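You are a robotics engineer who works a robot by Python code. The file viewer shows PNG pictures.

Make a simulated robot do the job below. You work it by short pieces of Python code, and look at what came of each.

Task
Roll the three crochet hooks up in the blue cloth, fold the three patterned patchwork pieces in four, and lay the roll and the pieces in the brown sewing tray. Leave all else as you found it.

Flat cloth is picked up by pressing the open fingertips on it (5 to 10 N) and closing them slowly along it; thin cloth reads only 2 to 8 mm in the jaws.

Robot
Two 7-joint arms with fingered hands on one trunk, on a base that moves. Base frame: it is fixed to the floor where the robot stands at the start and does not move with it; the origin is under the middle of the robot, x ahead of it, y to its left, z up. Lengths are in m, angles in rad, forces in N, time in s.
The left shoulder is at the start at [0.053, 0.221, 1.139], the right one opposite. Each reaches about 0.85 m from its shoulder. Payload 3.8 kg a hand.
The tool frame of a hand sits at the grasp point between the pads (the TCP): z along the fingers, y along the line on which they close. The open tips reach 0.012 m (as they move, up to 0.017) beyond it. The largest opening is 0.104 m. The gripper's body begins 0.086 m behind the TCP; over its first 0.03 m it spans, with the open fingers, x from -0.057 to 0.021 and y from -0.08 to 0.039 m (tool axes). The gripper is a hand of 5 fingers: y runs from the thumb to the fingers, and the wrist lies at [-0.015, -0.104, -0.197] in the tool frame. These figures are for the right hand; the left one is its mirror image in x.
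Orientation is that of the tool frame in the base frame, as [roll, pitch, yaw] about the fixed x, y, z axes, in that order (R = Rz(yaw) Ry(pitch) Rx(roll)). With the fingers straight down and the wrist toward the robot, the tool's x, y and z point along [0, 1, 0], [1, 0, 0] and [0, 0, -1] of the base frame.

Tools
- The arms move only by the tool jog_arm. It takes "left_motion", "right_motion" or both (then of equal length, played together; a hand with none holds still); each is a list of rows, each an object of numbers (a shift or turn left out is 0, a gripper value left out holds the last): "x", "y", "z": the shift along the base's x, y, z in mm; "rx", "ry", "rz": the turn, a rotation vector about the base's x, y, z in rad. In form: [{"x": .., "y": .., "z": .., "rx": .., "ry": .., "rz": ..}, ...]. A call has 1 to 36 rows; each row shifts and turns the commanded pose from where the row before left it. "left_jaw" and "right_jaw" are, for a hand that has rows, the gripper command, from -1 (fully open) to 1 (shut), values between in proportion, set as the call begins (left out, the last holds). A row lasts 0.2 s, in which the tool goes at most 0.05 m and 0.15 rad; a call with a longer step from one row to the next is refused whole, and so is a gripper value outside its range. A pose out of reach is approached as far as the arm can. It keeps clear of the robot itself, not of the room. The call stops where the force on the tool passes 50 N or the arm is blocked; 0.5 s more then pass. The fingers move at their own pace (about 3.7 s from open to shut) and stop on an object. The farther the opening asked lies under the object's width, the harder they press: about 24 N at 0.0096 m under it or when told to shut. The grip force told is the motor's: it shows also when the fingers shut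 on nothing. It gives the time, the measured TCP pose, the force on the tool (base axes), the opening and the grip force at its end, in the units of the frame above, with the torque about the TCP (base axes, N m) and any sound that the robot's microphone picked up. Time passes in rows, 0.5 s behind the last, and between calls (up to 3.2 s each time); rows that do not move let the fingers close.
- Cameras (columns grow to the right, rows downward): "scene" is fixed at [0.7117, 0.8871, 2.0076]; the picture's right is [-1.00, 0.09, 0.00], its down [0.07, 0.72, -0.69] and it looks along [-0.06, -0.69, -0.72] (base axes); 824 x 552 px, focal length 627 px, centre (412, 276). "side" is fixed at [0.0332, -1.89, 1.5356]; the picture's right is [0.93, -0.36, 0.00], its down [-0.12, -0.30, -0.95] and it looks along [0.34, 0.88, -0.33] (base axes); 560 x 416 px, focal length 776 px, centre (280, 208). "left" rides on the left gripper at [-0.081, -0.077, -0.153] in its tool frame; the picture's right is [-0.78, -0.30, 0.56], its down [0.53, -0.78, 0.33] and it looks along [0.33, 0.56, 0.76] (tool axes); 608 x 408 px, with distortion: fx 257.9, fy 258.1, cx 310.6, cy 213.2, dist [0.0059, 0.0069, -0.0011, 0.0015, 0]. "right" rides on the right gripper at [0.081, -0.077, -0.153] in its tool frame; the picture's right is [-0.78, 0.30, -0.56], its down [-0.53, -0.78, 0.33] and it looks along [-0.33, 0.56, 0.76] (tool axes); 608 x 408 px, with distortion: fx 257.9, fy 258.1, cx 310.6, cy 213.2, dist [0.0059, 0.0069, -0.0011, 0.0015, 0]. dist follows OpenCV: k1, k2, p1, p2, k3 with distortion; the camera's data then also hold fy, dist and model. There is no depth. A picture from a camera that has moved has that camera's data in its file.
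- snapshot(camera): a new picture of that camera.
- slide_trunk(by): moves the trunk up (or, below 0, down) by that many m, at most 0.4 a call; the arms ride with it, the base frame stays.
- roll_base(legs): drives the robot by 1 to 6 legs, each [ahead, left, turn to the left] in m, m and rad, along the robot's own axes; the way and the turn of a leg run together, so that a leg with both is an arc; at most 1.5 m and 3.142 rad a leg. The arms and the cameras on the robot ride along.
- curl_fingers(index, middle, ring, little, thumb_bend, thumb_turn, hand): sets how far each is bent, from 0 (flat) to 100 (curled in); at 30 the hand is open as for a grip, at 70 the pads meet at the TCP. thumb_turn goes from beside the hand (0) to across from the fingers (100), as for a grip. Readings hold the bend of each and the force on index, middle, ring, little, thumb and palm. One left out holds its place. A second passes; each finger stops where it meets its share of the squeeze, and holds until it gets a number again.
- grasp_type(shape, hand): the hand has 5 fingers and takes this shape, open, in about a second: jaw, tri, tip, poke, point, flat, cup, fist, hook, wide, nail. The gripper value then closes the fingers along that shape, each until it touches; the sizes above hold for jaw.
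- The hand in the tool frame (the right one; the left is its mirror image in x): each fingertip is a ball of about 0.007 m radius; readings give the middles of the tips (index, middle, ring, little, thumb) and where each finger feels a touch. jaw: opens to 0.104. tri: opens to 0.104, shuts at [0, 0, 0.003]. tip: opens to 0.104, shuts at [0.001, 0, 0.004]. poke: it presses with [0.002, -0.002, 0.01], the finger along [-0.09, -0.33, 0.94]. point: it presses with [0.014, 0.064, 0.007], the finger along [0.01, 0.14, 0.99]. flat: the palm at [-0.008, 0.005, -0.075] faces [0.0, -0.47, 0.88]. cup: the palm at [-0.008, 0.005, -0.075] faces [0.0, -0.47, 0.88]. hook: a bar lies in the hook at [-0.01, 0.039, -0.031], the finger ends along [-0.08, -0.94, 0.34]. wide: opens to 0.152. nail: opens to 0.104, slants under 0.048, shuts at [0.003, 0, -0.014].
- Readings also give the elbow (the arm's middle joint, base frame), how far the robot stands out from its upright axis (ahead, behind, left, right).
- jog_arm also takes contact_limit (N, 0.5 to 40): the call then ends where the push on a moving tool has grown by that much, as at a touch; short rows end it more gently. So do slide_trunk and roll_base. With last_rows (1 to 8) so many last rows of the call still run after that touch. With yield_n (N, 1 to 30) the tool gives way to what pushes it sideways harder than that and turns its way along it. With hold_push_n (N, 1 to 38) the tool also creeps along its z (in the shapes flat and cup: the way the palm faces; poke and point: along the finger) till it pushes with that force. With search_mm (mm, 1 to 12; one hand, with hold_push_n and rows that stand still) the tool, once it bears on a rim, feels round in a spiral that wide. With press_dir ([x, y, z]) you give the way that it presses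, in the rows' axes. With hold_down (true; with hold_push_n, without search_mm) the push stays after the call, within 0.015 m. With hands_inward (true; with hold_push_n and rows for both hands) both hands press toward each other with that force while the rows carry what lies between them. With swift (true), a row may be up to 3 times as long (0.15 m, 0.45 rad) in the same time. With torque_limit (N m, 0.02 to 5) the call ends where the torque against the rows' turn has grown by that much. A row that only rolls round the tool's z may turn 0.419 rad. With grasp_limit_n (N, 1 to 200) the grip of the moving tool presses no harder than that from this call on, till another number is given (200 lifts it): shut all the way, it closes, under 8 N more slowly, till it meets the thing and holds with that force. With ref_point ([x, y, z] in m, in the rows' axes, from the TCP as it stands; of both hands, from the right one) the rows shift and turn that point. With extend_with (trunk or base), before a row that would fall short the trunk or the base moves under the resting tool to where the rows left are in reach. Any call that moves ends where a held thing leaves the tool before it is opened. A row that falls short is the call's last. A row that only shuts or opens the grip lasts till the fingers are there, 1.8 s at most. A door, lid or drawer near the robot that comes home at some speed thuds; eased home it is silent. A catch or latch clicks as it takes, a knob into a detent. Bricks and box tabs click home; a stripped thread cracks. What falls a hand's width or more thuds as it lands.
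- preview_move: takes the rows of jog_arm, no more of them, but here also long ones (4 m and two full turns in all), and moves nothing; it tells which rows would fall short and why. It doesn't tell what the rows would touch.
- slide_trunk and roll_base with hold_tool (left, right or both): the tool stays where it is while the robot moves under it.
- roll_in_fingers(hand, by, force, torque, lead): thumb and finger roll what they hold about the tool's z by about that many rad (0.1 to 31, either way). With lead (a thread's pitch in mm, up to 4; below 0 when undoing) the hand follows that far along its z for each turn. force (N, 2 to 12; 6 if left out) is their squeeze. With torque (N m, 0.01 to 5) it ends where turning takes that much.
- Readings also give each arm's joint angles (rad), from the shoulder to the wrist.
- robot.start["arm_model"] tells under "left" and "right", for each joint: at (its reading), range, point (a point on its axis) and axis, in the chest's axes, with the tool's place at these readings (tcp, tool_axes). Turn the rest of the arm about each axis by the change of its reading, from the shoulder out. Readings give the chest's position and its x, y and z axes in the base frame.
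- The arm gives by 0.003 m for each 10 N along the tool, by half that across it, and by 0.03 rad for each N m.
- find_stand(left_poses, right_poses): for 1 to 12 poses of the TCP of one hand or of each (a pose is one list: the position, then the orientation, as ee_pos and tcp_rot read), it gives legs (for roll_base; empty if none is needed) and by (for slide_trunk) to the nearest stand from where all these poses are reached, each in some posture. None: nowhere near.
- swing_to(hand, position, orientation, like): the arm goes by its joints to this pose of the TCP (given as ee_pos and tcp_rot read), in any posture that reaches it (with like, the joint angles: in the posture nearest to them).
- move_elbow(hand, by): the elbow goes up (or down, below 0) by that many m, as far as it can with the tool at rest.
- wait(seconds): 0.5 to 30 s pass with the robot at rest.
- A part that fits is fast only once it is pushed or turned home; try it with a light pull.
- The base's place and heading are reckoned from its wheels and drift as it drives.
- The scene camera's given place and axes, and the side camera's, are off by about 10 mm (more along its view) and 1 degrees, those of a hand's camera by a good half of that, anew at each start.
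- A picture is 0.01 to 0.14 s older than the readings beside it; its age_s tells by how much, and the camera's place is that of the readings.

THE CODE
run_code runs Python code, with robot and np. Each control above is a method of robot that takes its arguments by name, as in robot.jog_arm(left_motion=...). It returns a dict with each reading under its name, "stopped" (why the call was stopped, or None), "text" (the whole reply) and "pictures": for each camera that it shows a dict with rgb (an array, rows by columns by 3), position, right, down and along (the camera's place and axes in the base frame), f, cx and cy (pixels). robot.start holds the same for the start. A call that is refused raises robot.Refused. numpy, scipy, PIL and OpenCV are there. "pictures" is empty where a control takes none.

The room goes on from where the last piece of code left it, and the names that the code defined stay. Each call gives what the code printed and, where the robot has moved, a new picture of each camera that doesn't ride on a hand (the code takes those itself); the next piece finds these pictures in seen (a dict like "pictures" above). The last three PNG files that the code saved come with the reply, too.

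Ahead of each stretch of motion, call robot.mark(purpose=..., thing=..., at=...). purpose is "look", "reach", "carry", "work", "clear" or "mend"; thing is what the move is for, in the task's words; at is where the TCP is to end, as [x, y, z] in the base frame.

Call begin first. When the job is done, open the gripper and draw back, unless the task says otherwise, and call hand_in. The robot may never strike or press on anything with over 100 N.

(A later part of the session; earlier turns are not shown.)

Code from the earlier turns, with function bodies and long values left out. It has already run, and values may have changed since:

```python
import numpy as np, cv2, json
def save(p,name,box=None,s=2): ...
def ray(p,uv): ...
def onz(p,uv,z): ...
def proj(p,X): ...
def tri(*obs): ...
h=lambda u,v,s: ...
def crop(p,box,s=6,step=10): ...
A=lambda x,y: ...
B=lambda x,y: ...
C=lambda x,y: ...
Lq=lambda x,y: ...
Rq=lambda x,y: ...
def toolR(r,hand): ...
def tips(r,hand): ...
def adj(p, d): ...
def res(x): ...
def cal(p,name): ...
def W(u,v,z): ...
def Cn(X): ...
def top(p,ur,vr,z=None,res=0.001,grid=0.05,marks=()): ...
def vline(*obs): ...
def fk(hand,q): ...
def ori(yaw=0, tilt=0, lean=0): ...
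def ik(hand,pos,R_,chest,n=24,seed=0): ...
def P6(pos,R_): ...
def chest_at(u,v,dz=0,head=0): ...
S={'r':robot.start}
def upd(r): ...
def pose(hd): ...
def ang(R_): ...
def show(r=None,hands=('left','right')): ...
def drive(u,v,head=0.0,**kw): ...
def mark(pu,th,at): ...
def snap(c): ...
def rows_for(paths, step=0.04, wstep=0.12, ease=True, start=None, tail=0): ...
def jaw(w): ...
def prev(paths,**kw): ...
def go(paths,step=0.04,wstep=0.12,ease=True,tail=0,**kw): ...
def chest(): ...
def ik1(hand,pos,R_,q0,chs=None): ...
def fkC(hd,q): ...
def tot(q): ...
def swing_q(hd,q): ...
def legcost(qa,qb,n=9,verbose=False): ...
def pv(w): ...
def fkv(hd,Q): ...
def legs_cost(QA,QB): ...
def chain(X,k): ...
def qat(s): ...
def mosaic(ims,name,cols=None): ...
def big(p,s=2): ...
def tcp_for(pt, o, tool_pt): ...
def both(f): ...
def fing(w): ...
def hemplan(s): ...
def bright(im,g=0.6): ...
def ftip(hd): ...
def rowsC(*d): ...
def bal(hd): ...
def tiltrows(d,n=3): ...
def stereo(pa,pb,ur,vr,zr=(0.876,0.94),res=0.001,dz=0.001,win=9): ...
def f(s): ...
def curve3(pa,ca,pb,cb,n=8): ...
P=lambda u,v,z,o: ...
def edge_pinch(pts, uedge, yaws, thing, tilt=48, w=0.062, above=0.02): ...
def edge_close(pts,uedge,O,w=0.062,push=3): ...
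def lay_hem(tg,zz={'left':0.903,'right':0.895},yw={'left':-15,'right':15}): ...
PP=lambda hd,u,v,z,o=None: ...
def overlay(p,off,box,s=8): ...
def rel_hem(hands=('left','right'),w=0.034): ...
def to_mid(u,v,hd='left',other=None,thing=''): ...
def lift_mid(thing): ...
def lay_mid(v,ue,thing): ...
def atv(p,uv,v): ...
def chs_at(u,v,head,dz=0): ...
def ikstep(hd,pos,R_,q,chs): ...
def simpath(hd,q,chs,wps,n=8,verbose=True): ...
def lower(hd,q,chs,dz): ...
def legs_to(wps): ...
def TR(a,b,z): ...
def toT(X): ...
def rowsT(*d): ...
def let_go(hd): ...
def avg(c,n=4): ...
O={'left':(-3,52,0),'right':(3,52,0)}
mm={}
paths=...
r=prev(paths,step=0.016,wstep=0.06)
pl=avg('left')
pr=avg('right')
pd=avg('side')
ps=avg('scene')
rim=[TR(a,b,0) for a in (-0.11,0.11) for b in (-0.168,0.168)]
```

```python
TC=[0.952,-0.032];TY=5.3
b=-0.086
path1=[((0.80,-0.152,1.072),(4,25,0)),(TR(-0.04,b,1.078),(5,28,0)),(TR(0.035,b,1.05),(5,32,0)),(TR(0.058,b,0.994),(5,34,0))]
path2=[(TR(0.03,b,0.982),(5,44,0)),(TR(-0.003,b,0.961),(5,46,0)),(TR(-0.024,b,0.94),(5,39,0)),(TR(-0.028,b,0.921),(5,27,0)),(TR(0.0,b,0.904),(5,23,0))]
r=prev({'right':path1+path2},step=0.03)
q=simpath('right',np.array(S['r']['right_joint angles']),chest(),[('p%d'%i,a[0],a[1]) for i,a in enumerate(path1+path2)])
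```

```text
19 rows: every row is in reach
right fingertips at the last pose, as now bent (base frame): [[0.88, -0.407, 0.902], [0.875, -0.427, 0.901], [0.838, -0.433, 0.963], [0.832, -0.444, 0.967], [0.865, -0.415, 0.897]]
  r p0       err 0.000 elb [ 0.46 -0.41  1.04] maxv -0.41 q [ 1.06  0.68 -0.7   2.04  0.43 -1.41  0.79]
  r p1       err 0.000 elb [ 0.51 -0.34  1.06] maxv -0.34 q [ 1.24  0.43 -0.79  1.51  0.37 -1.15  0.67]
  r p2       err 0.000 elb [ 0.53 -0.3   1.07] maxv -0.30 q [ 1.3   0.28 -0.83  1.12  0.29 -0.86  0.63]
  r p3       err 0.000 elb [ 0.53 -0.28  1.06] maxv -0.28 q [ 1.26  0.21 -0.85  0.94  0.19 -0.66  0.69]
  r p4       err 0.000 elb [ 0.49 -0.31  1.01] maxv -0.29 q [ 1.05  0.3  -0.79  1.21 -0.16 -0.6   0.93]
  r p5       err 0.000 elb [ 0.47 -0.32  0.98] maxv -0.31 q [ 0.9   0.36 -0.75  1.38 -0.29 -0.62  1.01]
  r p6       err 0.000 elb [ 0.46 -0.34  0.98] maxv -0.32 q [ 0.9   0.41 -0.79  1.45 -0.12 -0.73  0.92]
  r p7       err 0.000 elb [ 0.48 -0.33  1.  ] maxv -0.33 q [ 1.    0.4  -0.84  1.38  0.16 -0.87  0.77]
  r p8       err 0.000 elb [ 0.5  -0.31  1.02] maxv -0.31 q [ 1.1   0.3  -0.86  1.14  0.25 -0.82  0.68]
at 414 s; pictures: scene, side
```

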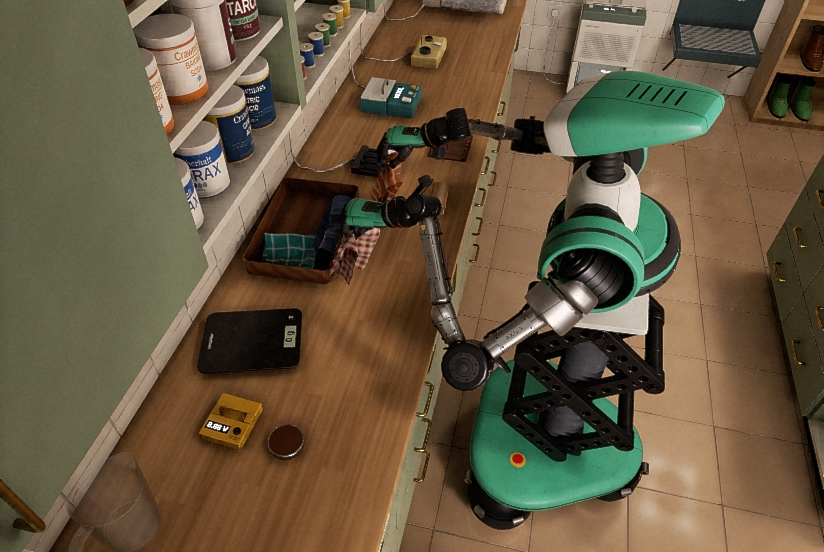

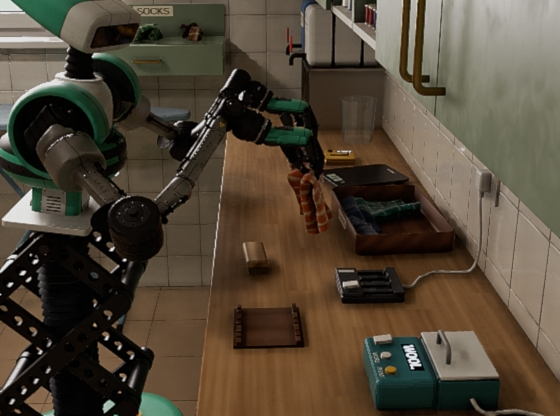

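```python
mark('carry','orange striped patchwork piece',path2[-1][0])
go({'right':path1},step=0.028);show(hands=['right'])
def pics(hd,other):
    global pl,pr,pd,ps
    pl=avg('left');pr=avg('right');pd=avg('side');ps=avg('scene')
    mosaic([bright(big(pl,1.5),0.55),bright(big(pr,1.5),0.55)],'a.png',2)
    mosaic([bright(crop(pd,(320,140,470,270),6,10),0.55),bright(crop(ps,(230,160,380,290),6,10),0.55)],'b.png',2)
pics('right','left')
```

```text
t 416.9 stopped: None base [ 0.207 -0.018] -0.003
  right [1.0163, -0.111, 0.9945] yaw/tilt/lean [ 5.2 33.8  0.1] F [-0.4  0.5 -0.2] open 0.0 grip 14.6 ff [0.0, 0.1, 0.0, 0.0, 0.2, 0.1] elb [ 0.53 -0.28  1.05] q [ 1.25  0.21 -0.83  0.95  0.19 -0.67  0.67]
at 417 s; pictures: scene, side, a.png, b.png
```

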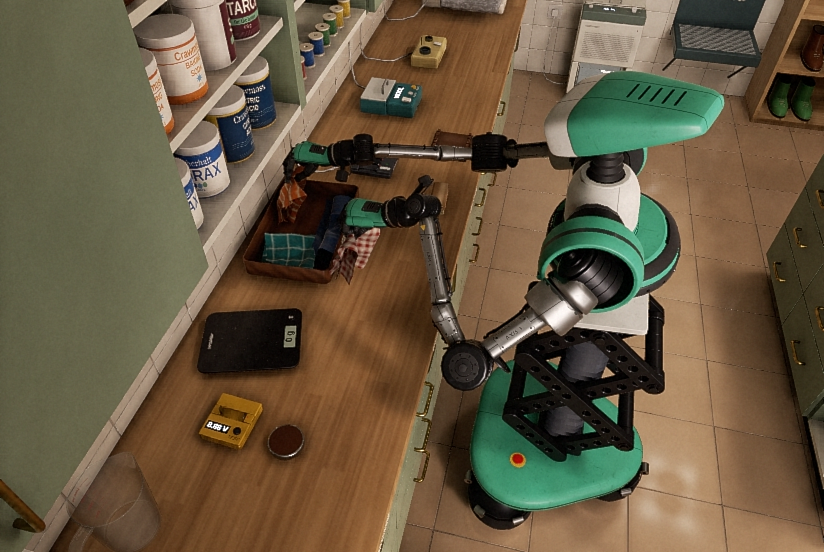

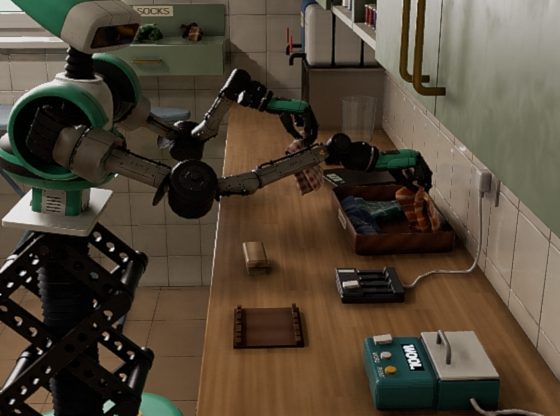

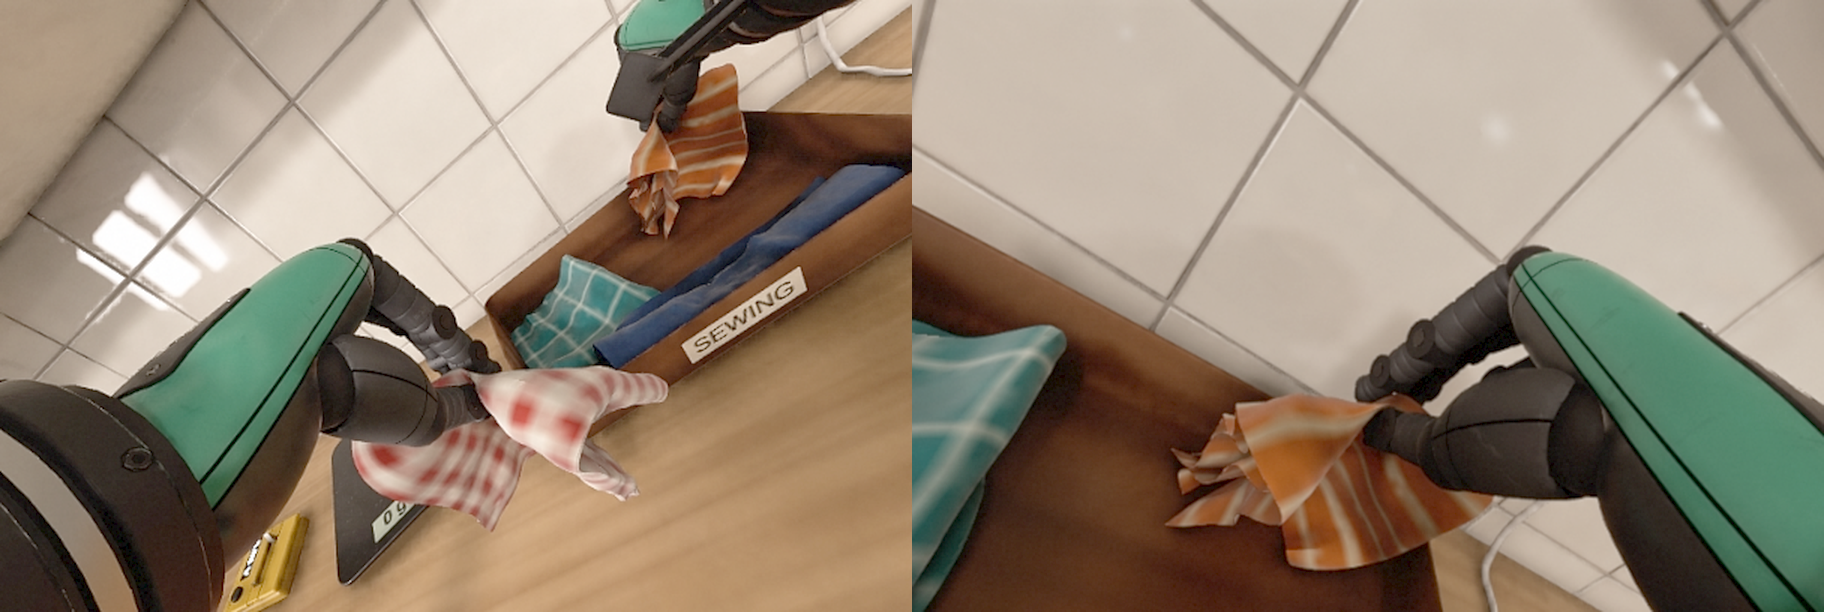

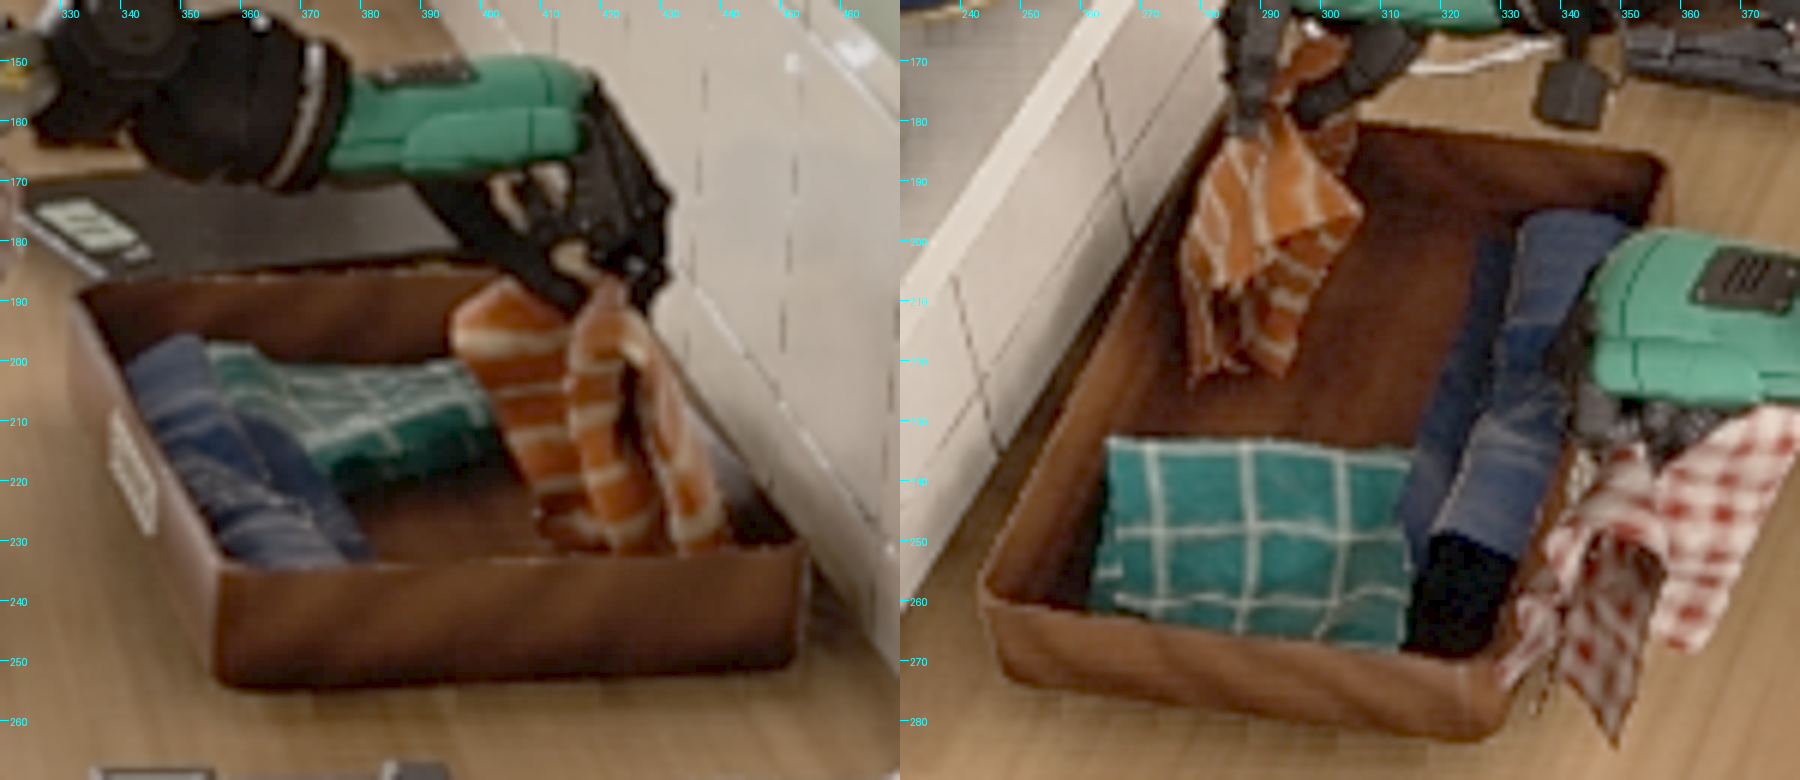

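```python
mosaic([bright(crop(pl,(400,30,520,175),7,10),0.5),bright(crop(pr,(150,245,400,390),5,20),0.5)],'a.png',2)
for nm,a,c in (('low left corner',(665/1.5,238/1.5),((1167-912)/1.5,524/1.5)),('top layer left',(627/1.5,183/1.5),((1171-912)/1.5,449/1.5)),('crease left',(640/1.5,145/1.5),((1237-912)/1.5,403/1.5))):
    X,e=tri((pl,a),(pr,c));print(nm,toT(X),e)
print(toT(onz(pl,(726/1.5,195/1.5),0.888)),toT(onz(pl,(726/1.5,195/1.5),0.90)))
X,e=tri((pl,(735/1.5,66/1.5)),(ps,(303,165)));print(toT(X),e)
```

```text
low left corner [ 0.04  -0.03   0.898] [0.0047, 0.0047]
top layer left [-0.013 -0.006  1.004] [0.005, 0.005]
crease left [-0.032 -0.013  1.035] [0.0012, 0.0012]
[ 0.053 -0.1    0.888] [ 0.037 -0.091  0.9  ]
[ 0.02  -0.133  1.023] [0.0168, 0.0168]
at 417 s; pictures: none, as the robot has not moved
```

```python
b=-0.086
path2=[(TR(0.03,b+0.004,0.982),(5,43,0)),(TR(-0.003,b+0.004,0.961),(5,45,0)),(TR(-0.022,b,0.941),(5,39,0)),(TR(-0.026,b-0.002,0.923),(5,28,0))]
go({'right':path2},step=0.013,wstep=0.07);show(hands=['right'])
pics('right','left')
```

```text
t 419.7 stopped: None base [ 0.207 -0.018] -0.003
  right [0.9339, -0.1219, 0.9228] yaw/tilt/lean [ 4.8 28.1 -0.2] F [-0.1  0.4 -0.1] open 0.0 grip 14.2 ff [0.1, 0.0, 0.0, 0.1, 0.0, 0.0] elb [ 0.48 -0.33  1.  ] q [ 1.    0.4  -0.84  1.38  0.14 -0.86  0.78]
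at 420 s; pictures: scene, side, a.png, b.png
```

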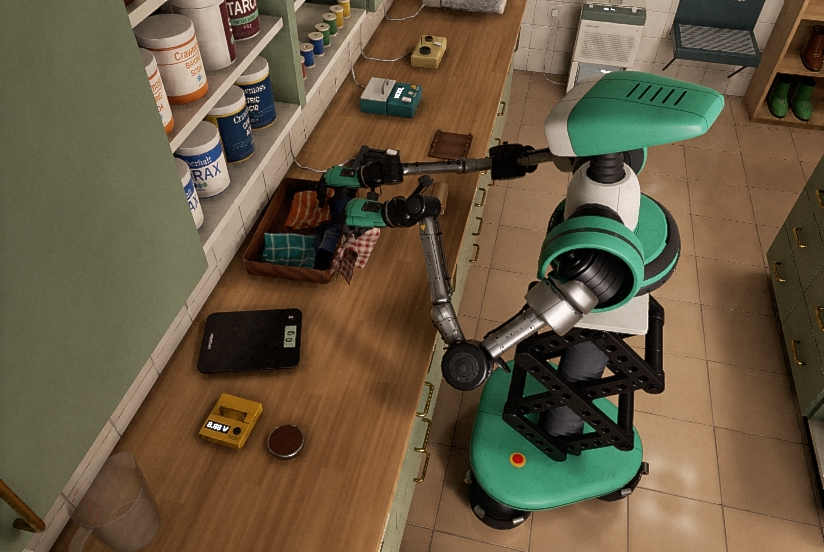

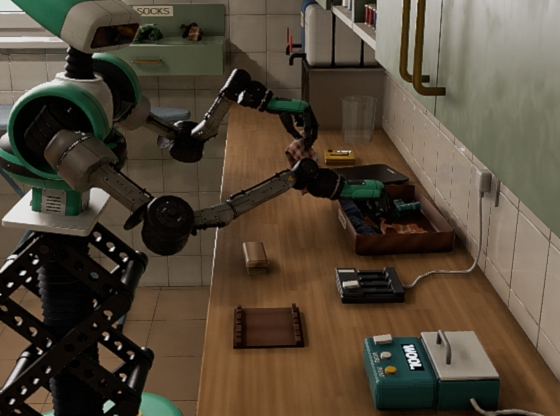

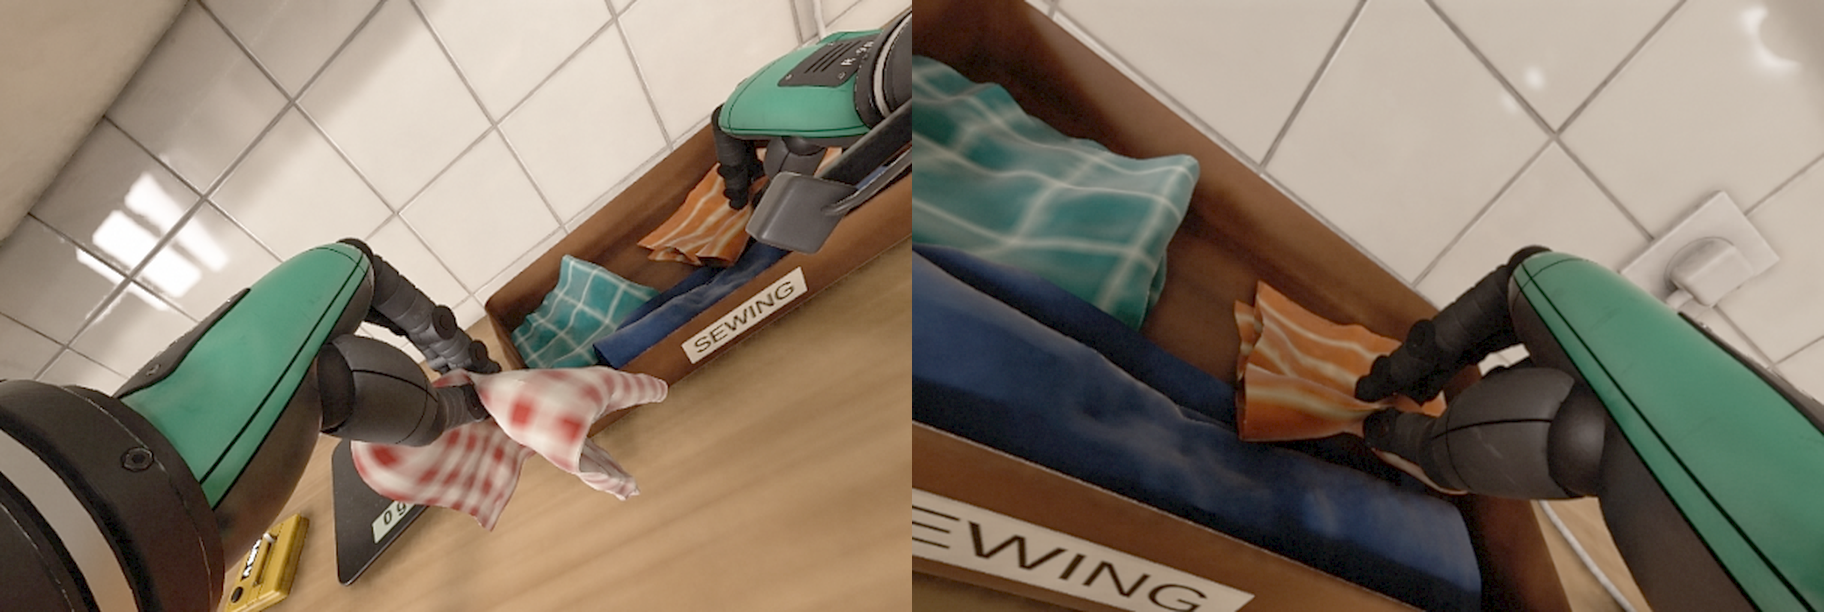

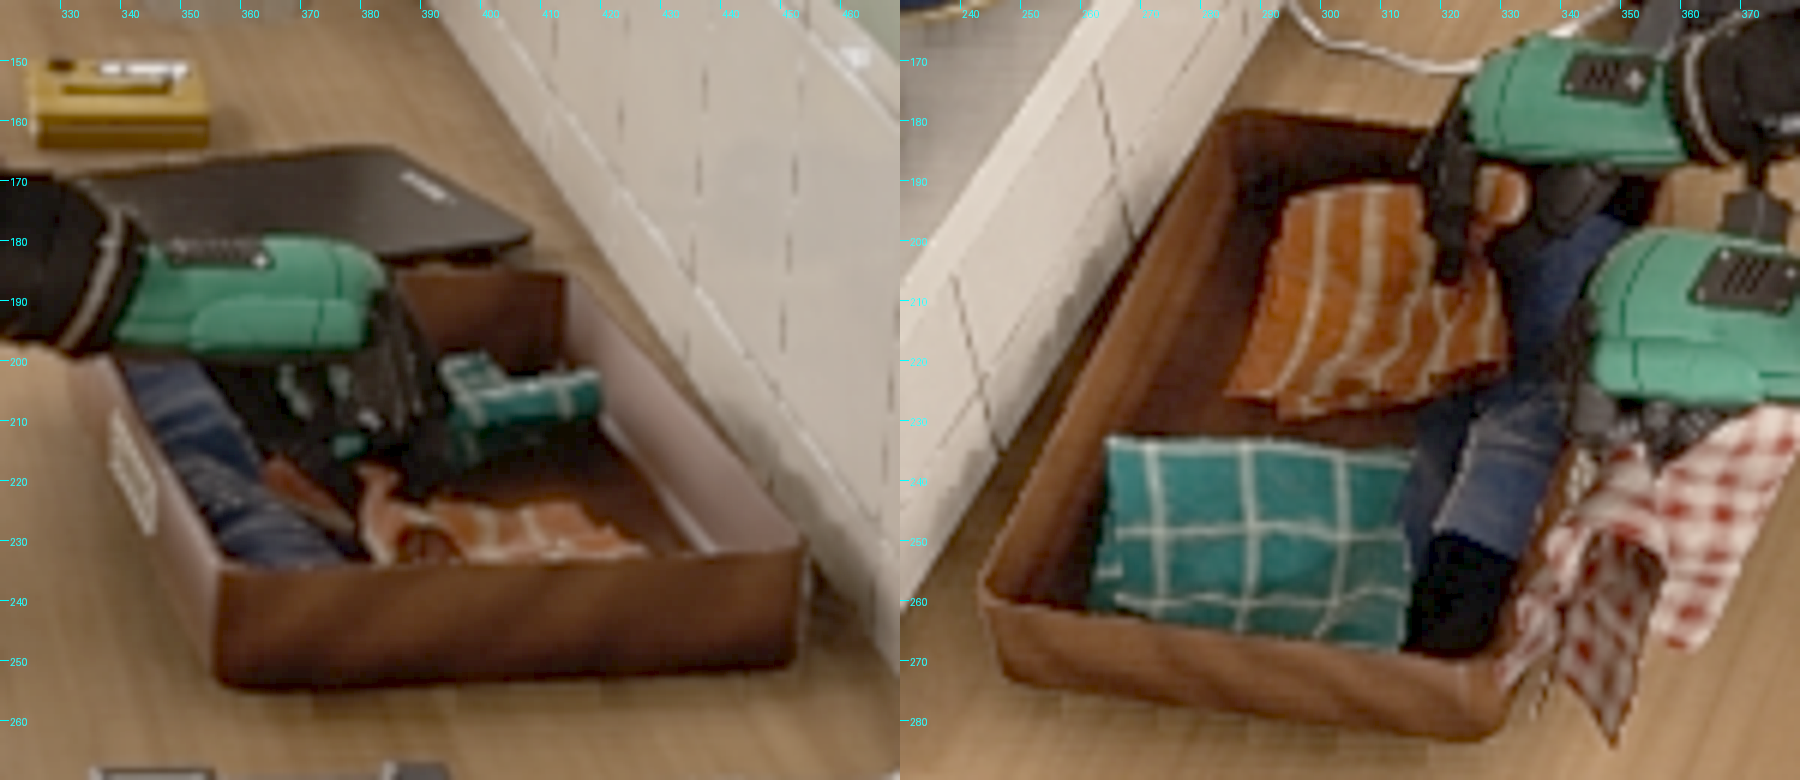

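```python
go({'right':[(TR(-0.012,-0.087,0.910),(5,26,0)),(TR(0.012,-0.084,0.903),(5,24,0))]},step=0.008,wstep=0.07);show(hands=['right'])
pics('right','left')
```

```text
t 421.6 stopped: None base [ 0.207 -0.018] -0.003
  right [0.9718, -0.1149, 0.903] yaw/tilt/lean [ 4.8 24.   0. ] F [-0.3  0.4  0.4] open 0.0 grip 15.5 ff [0.1, 0.0, 0.0, 0.0, 0.0, 0.0] elb [ 0.51 -0.3   1.02] q [ 1.12  0.27 -0.86  1.06  0.24 -0.77  0.68]
at 422 s; pictures: scene, side, a.png, b.png
```

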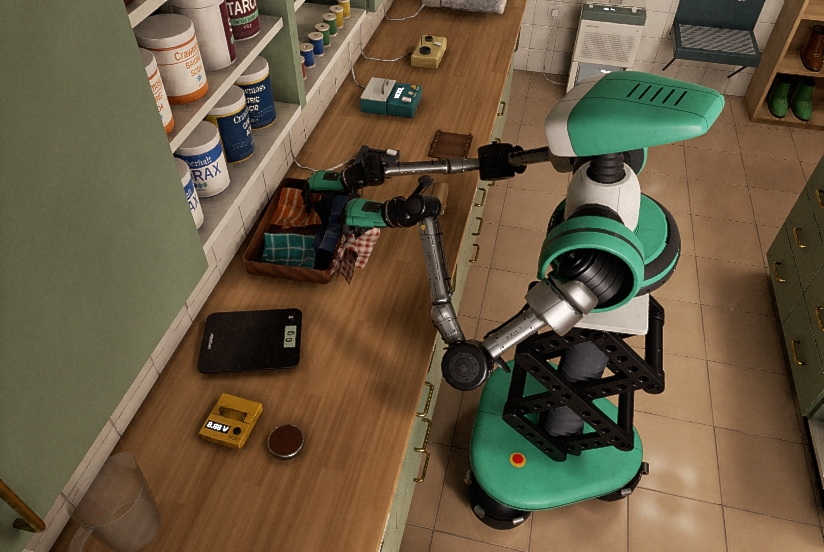

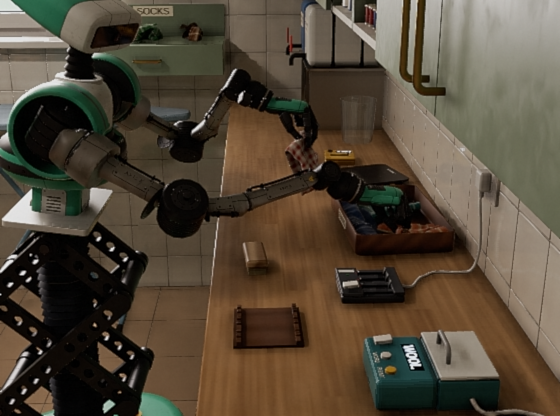

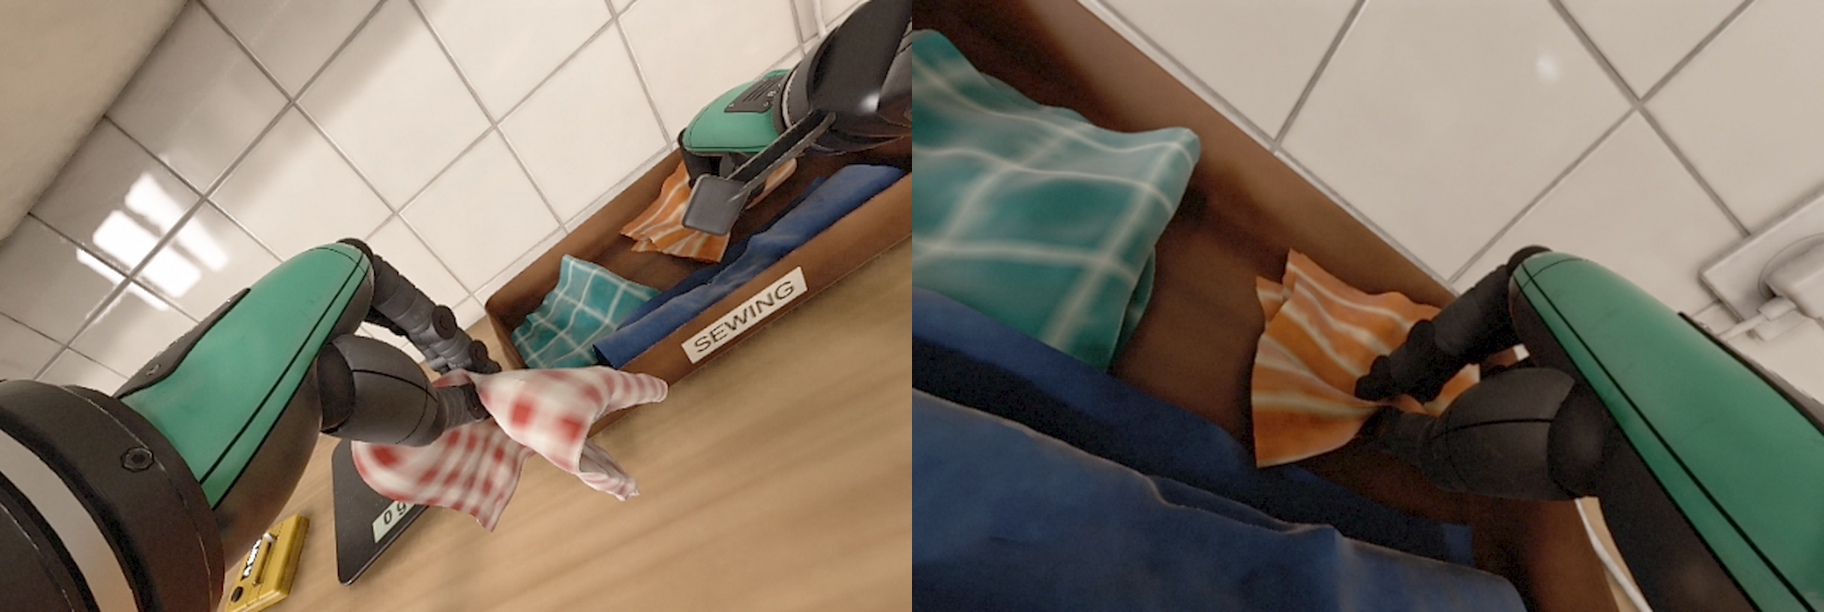

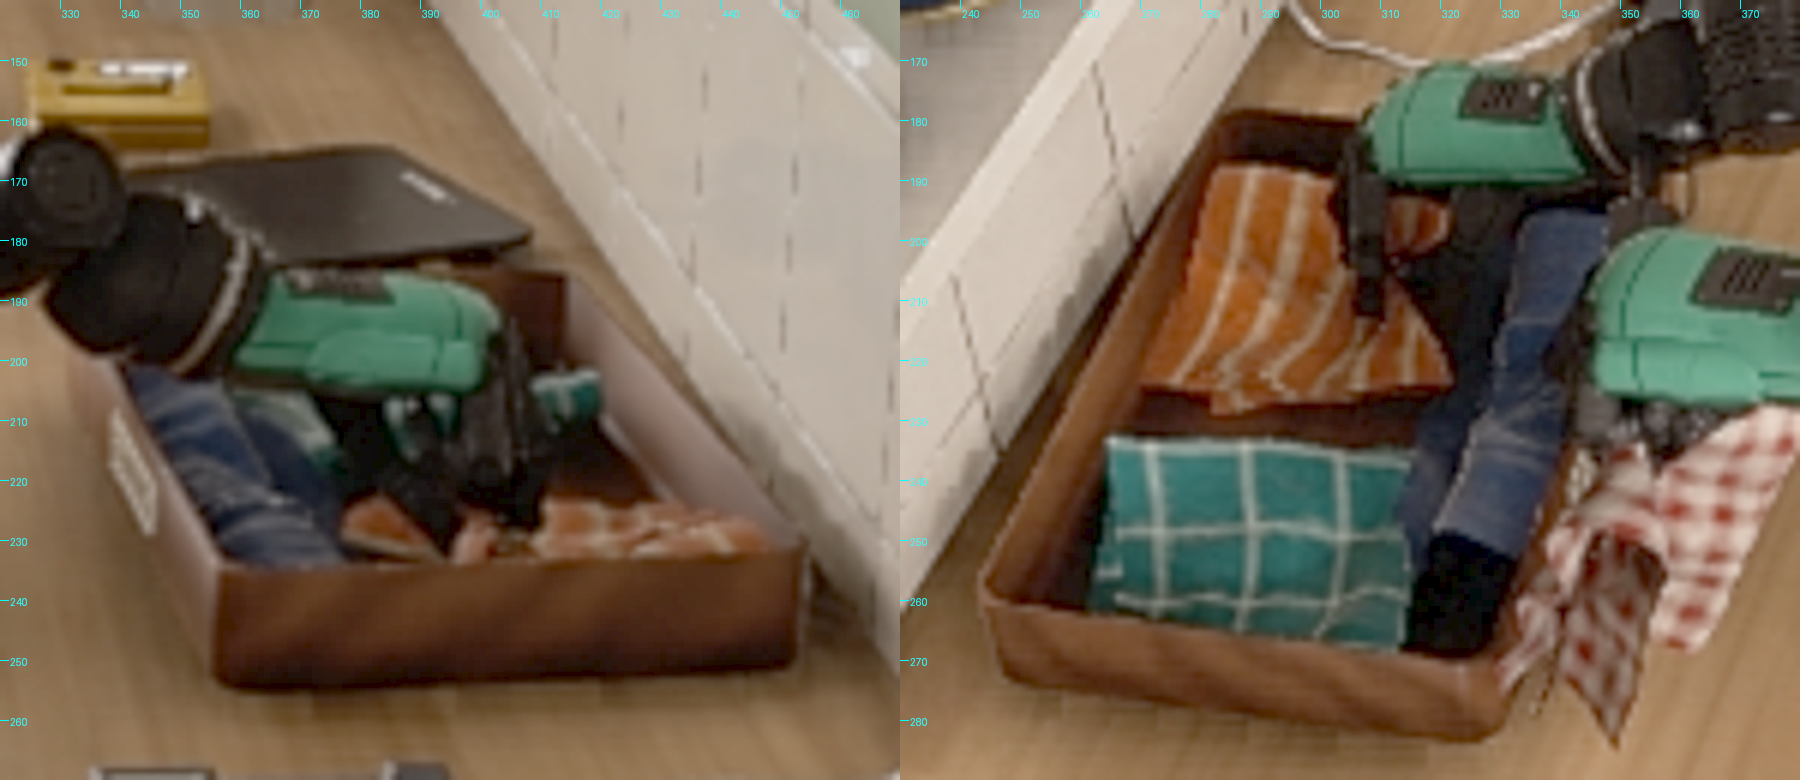

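```python
mark('clear','orange striped patchwork piece',TR(0.0,-0.084,0.956))
let_go('right');show(hands=['right'])
pics('right','left')
```

```text
t 424.4 stopped: None base [ 0.207 -0.018] -0.003
  right [0.96, -0.1162, 0.9544] yaw/tilt/lean [ 4.9 24.1  0. ] F [0.1 0.3 0.1] open 0.0524 grip 0.1 ff [0.1, 0.0, 0.0, 0.0, 0.0, 0.1] elb [ 0.51 -0.31  1.03] q [ 1.14  0.31 -0.83  1.21  0.29 -0.91  0.65]
at 424 s; pictures: scene, side, a.png, b.png
```

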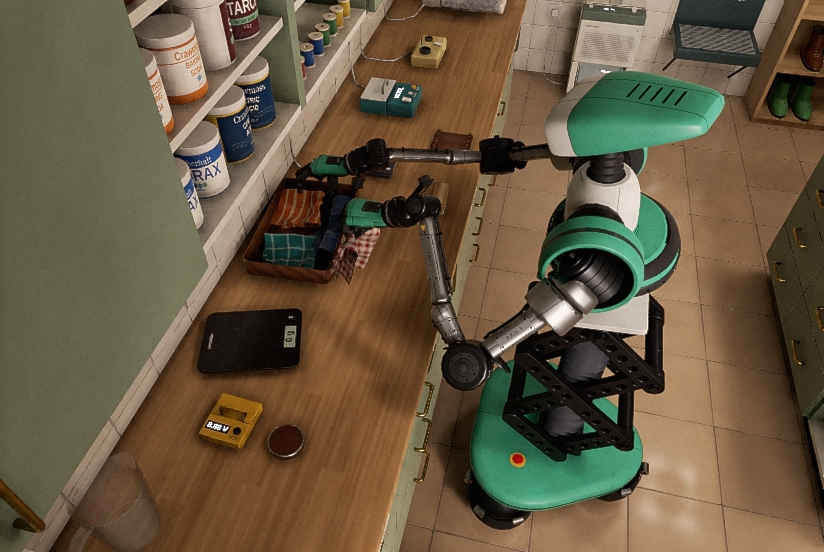

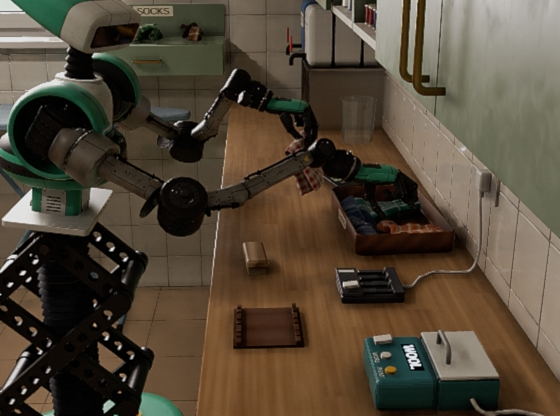

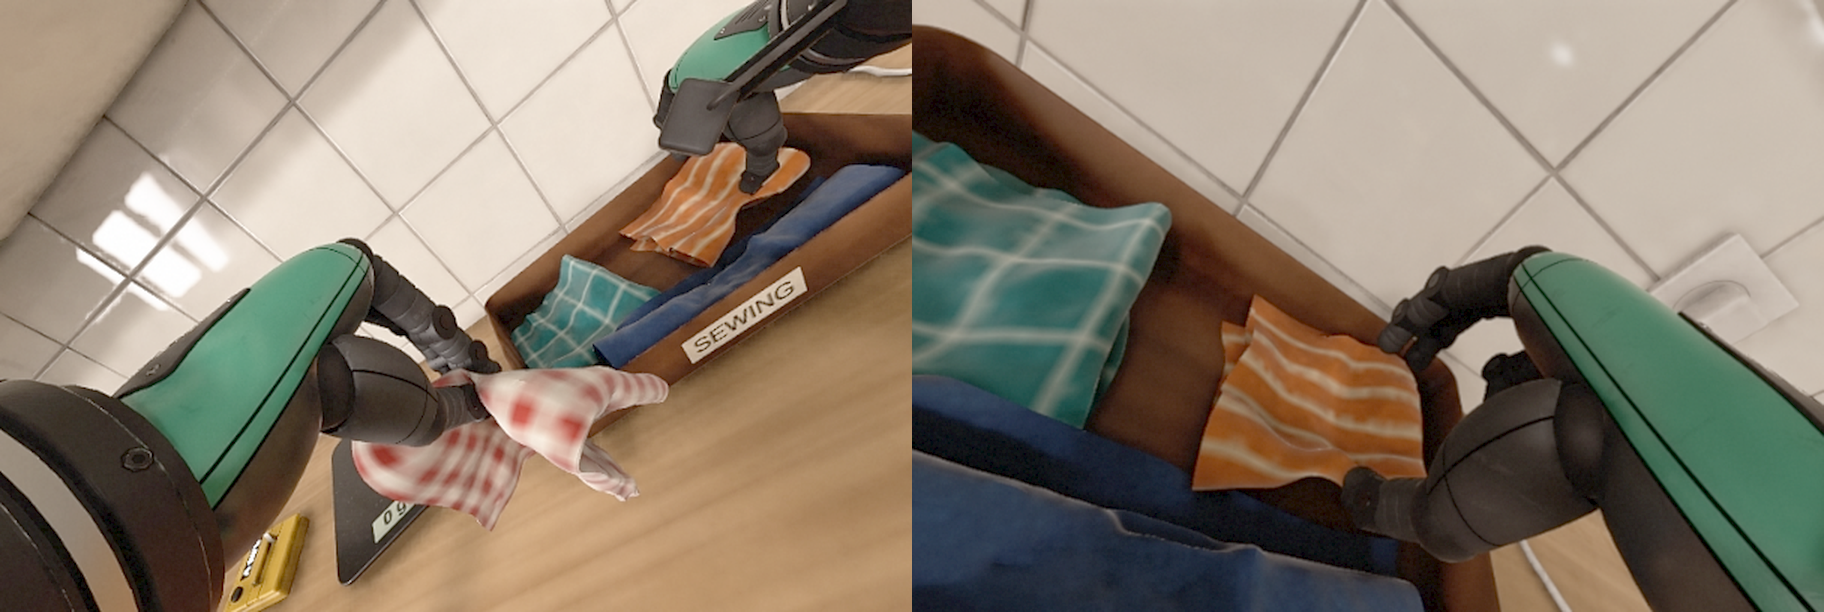

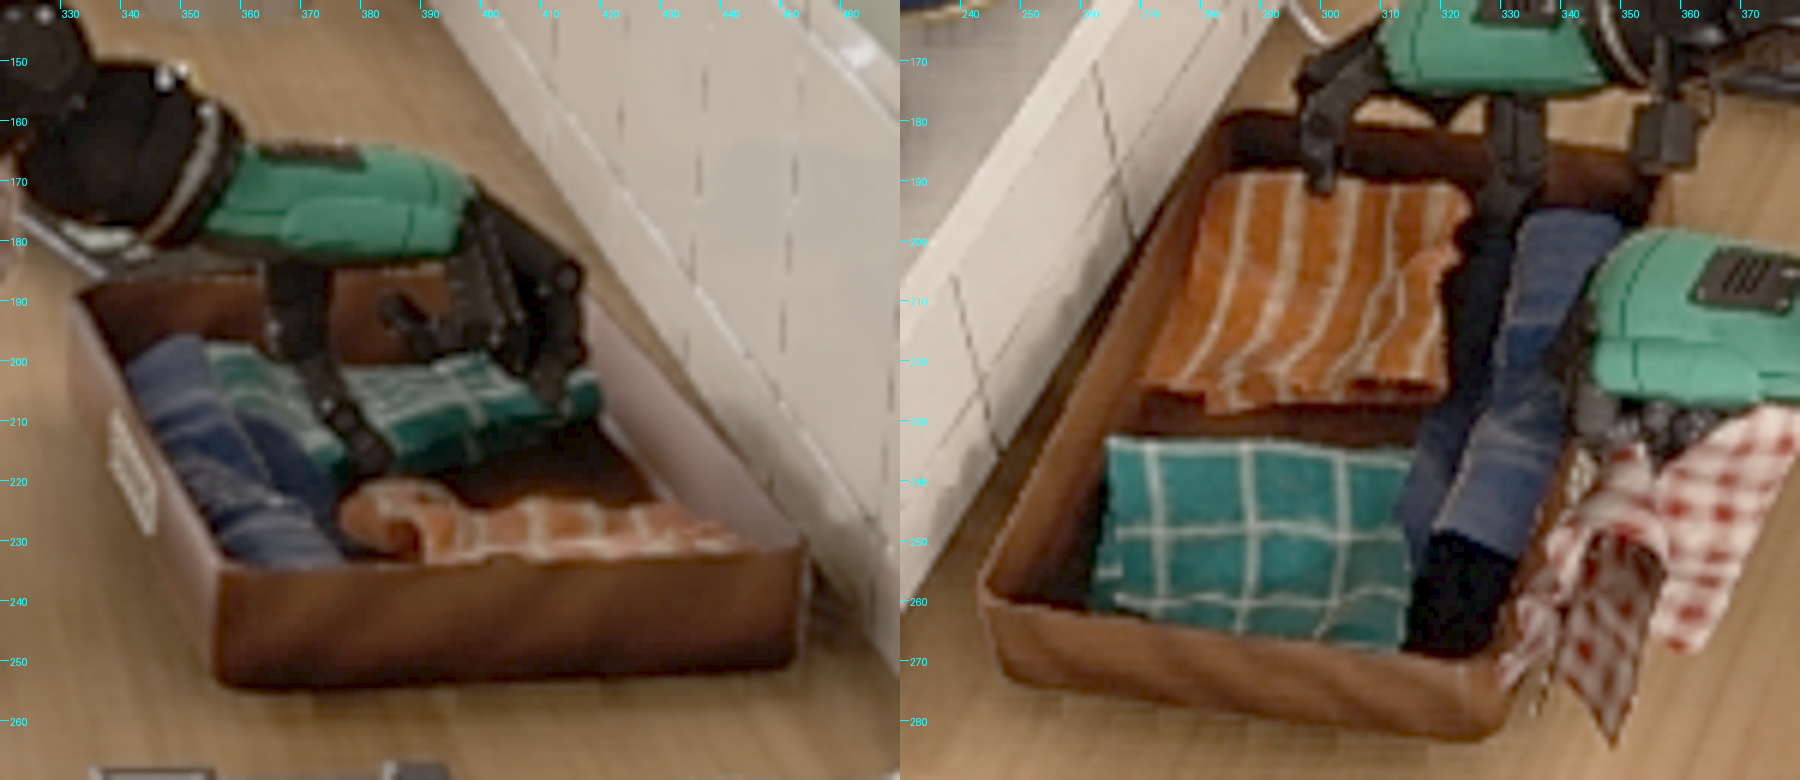

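```python
pl=avg('left',8);pr=avg('right',8)
bright(crop(pl,(380,90,608,260),7,10),0.5).save('a.png')
bright(crop(pr,(0,220,420,408),4,20),0.45).save('b.png')
mosaic([bright(top(pl,(0.82,1.08),(-0.22,0.16),res=0.0005,z=0.91),0.5),bright(top(pr,(0.82,1.08),(-0.22,0.16),res=0.0005,z=0.91),0.5),
        bright(top(pl,(0.82,1.08),(-0.22,0.16),res=0.0005,z=0.888),0.5),bright(top(pr,(0.82,1.08),(-0.22,0.16),res=0.0005,z=0.888),0.5)],'c.png',2)
print(Cn(pl['position']),Cn(pr['position']))
```

```text
[0.63  0.037 1.166] [ 0.832 -0.045  1.058]
at 424 s; pictures: a.png, b.png, c.png
```

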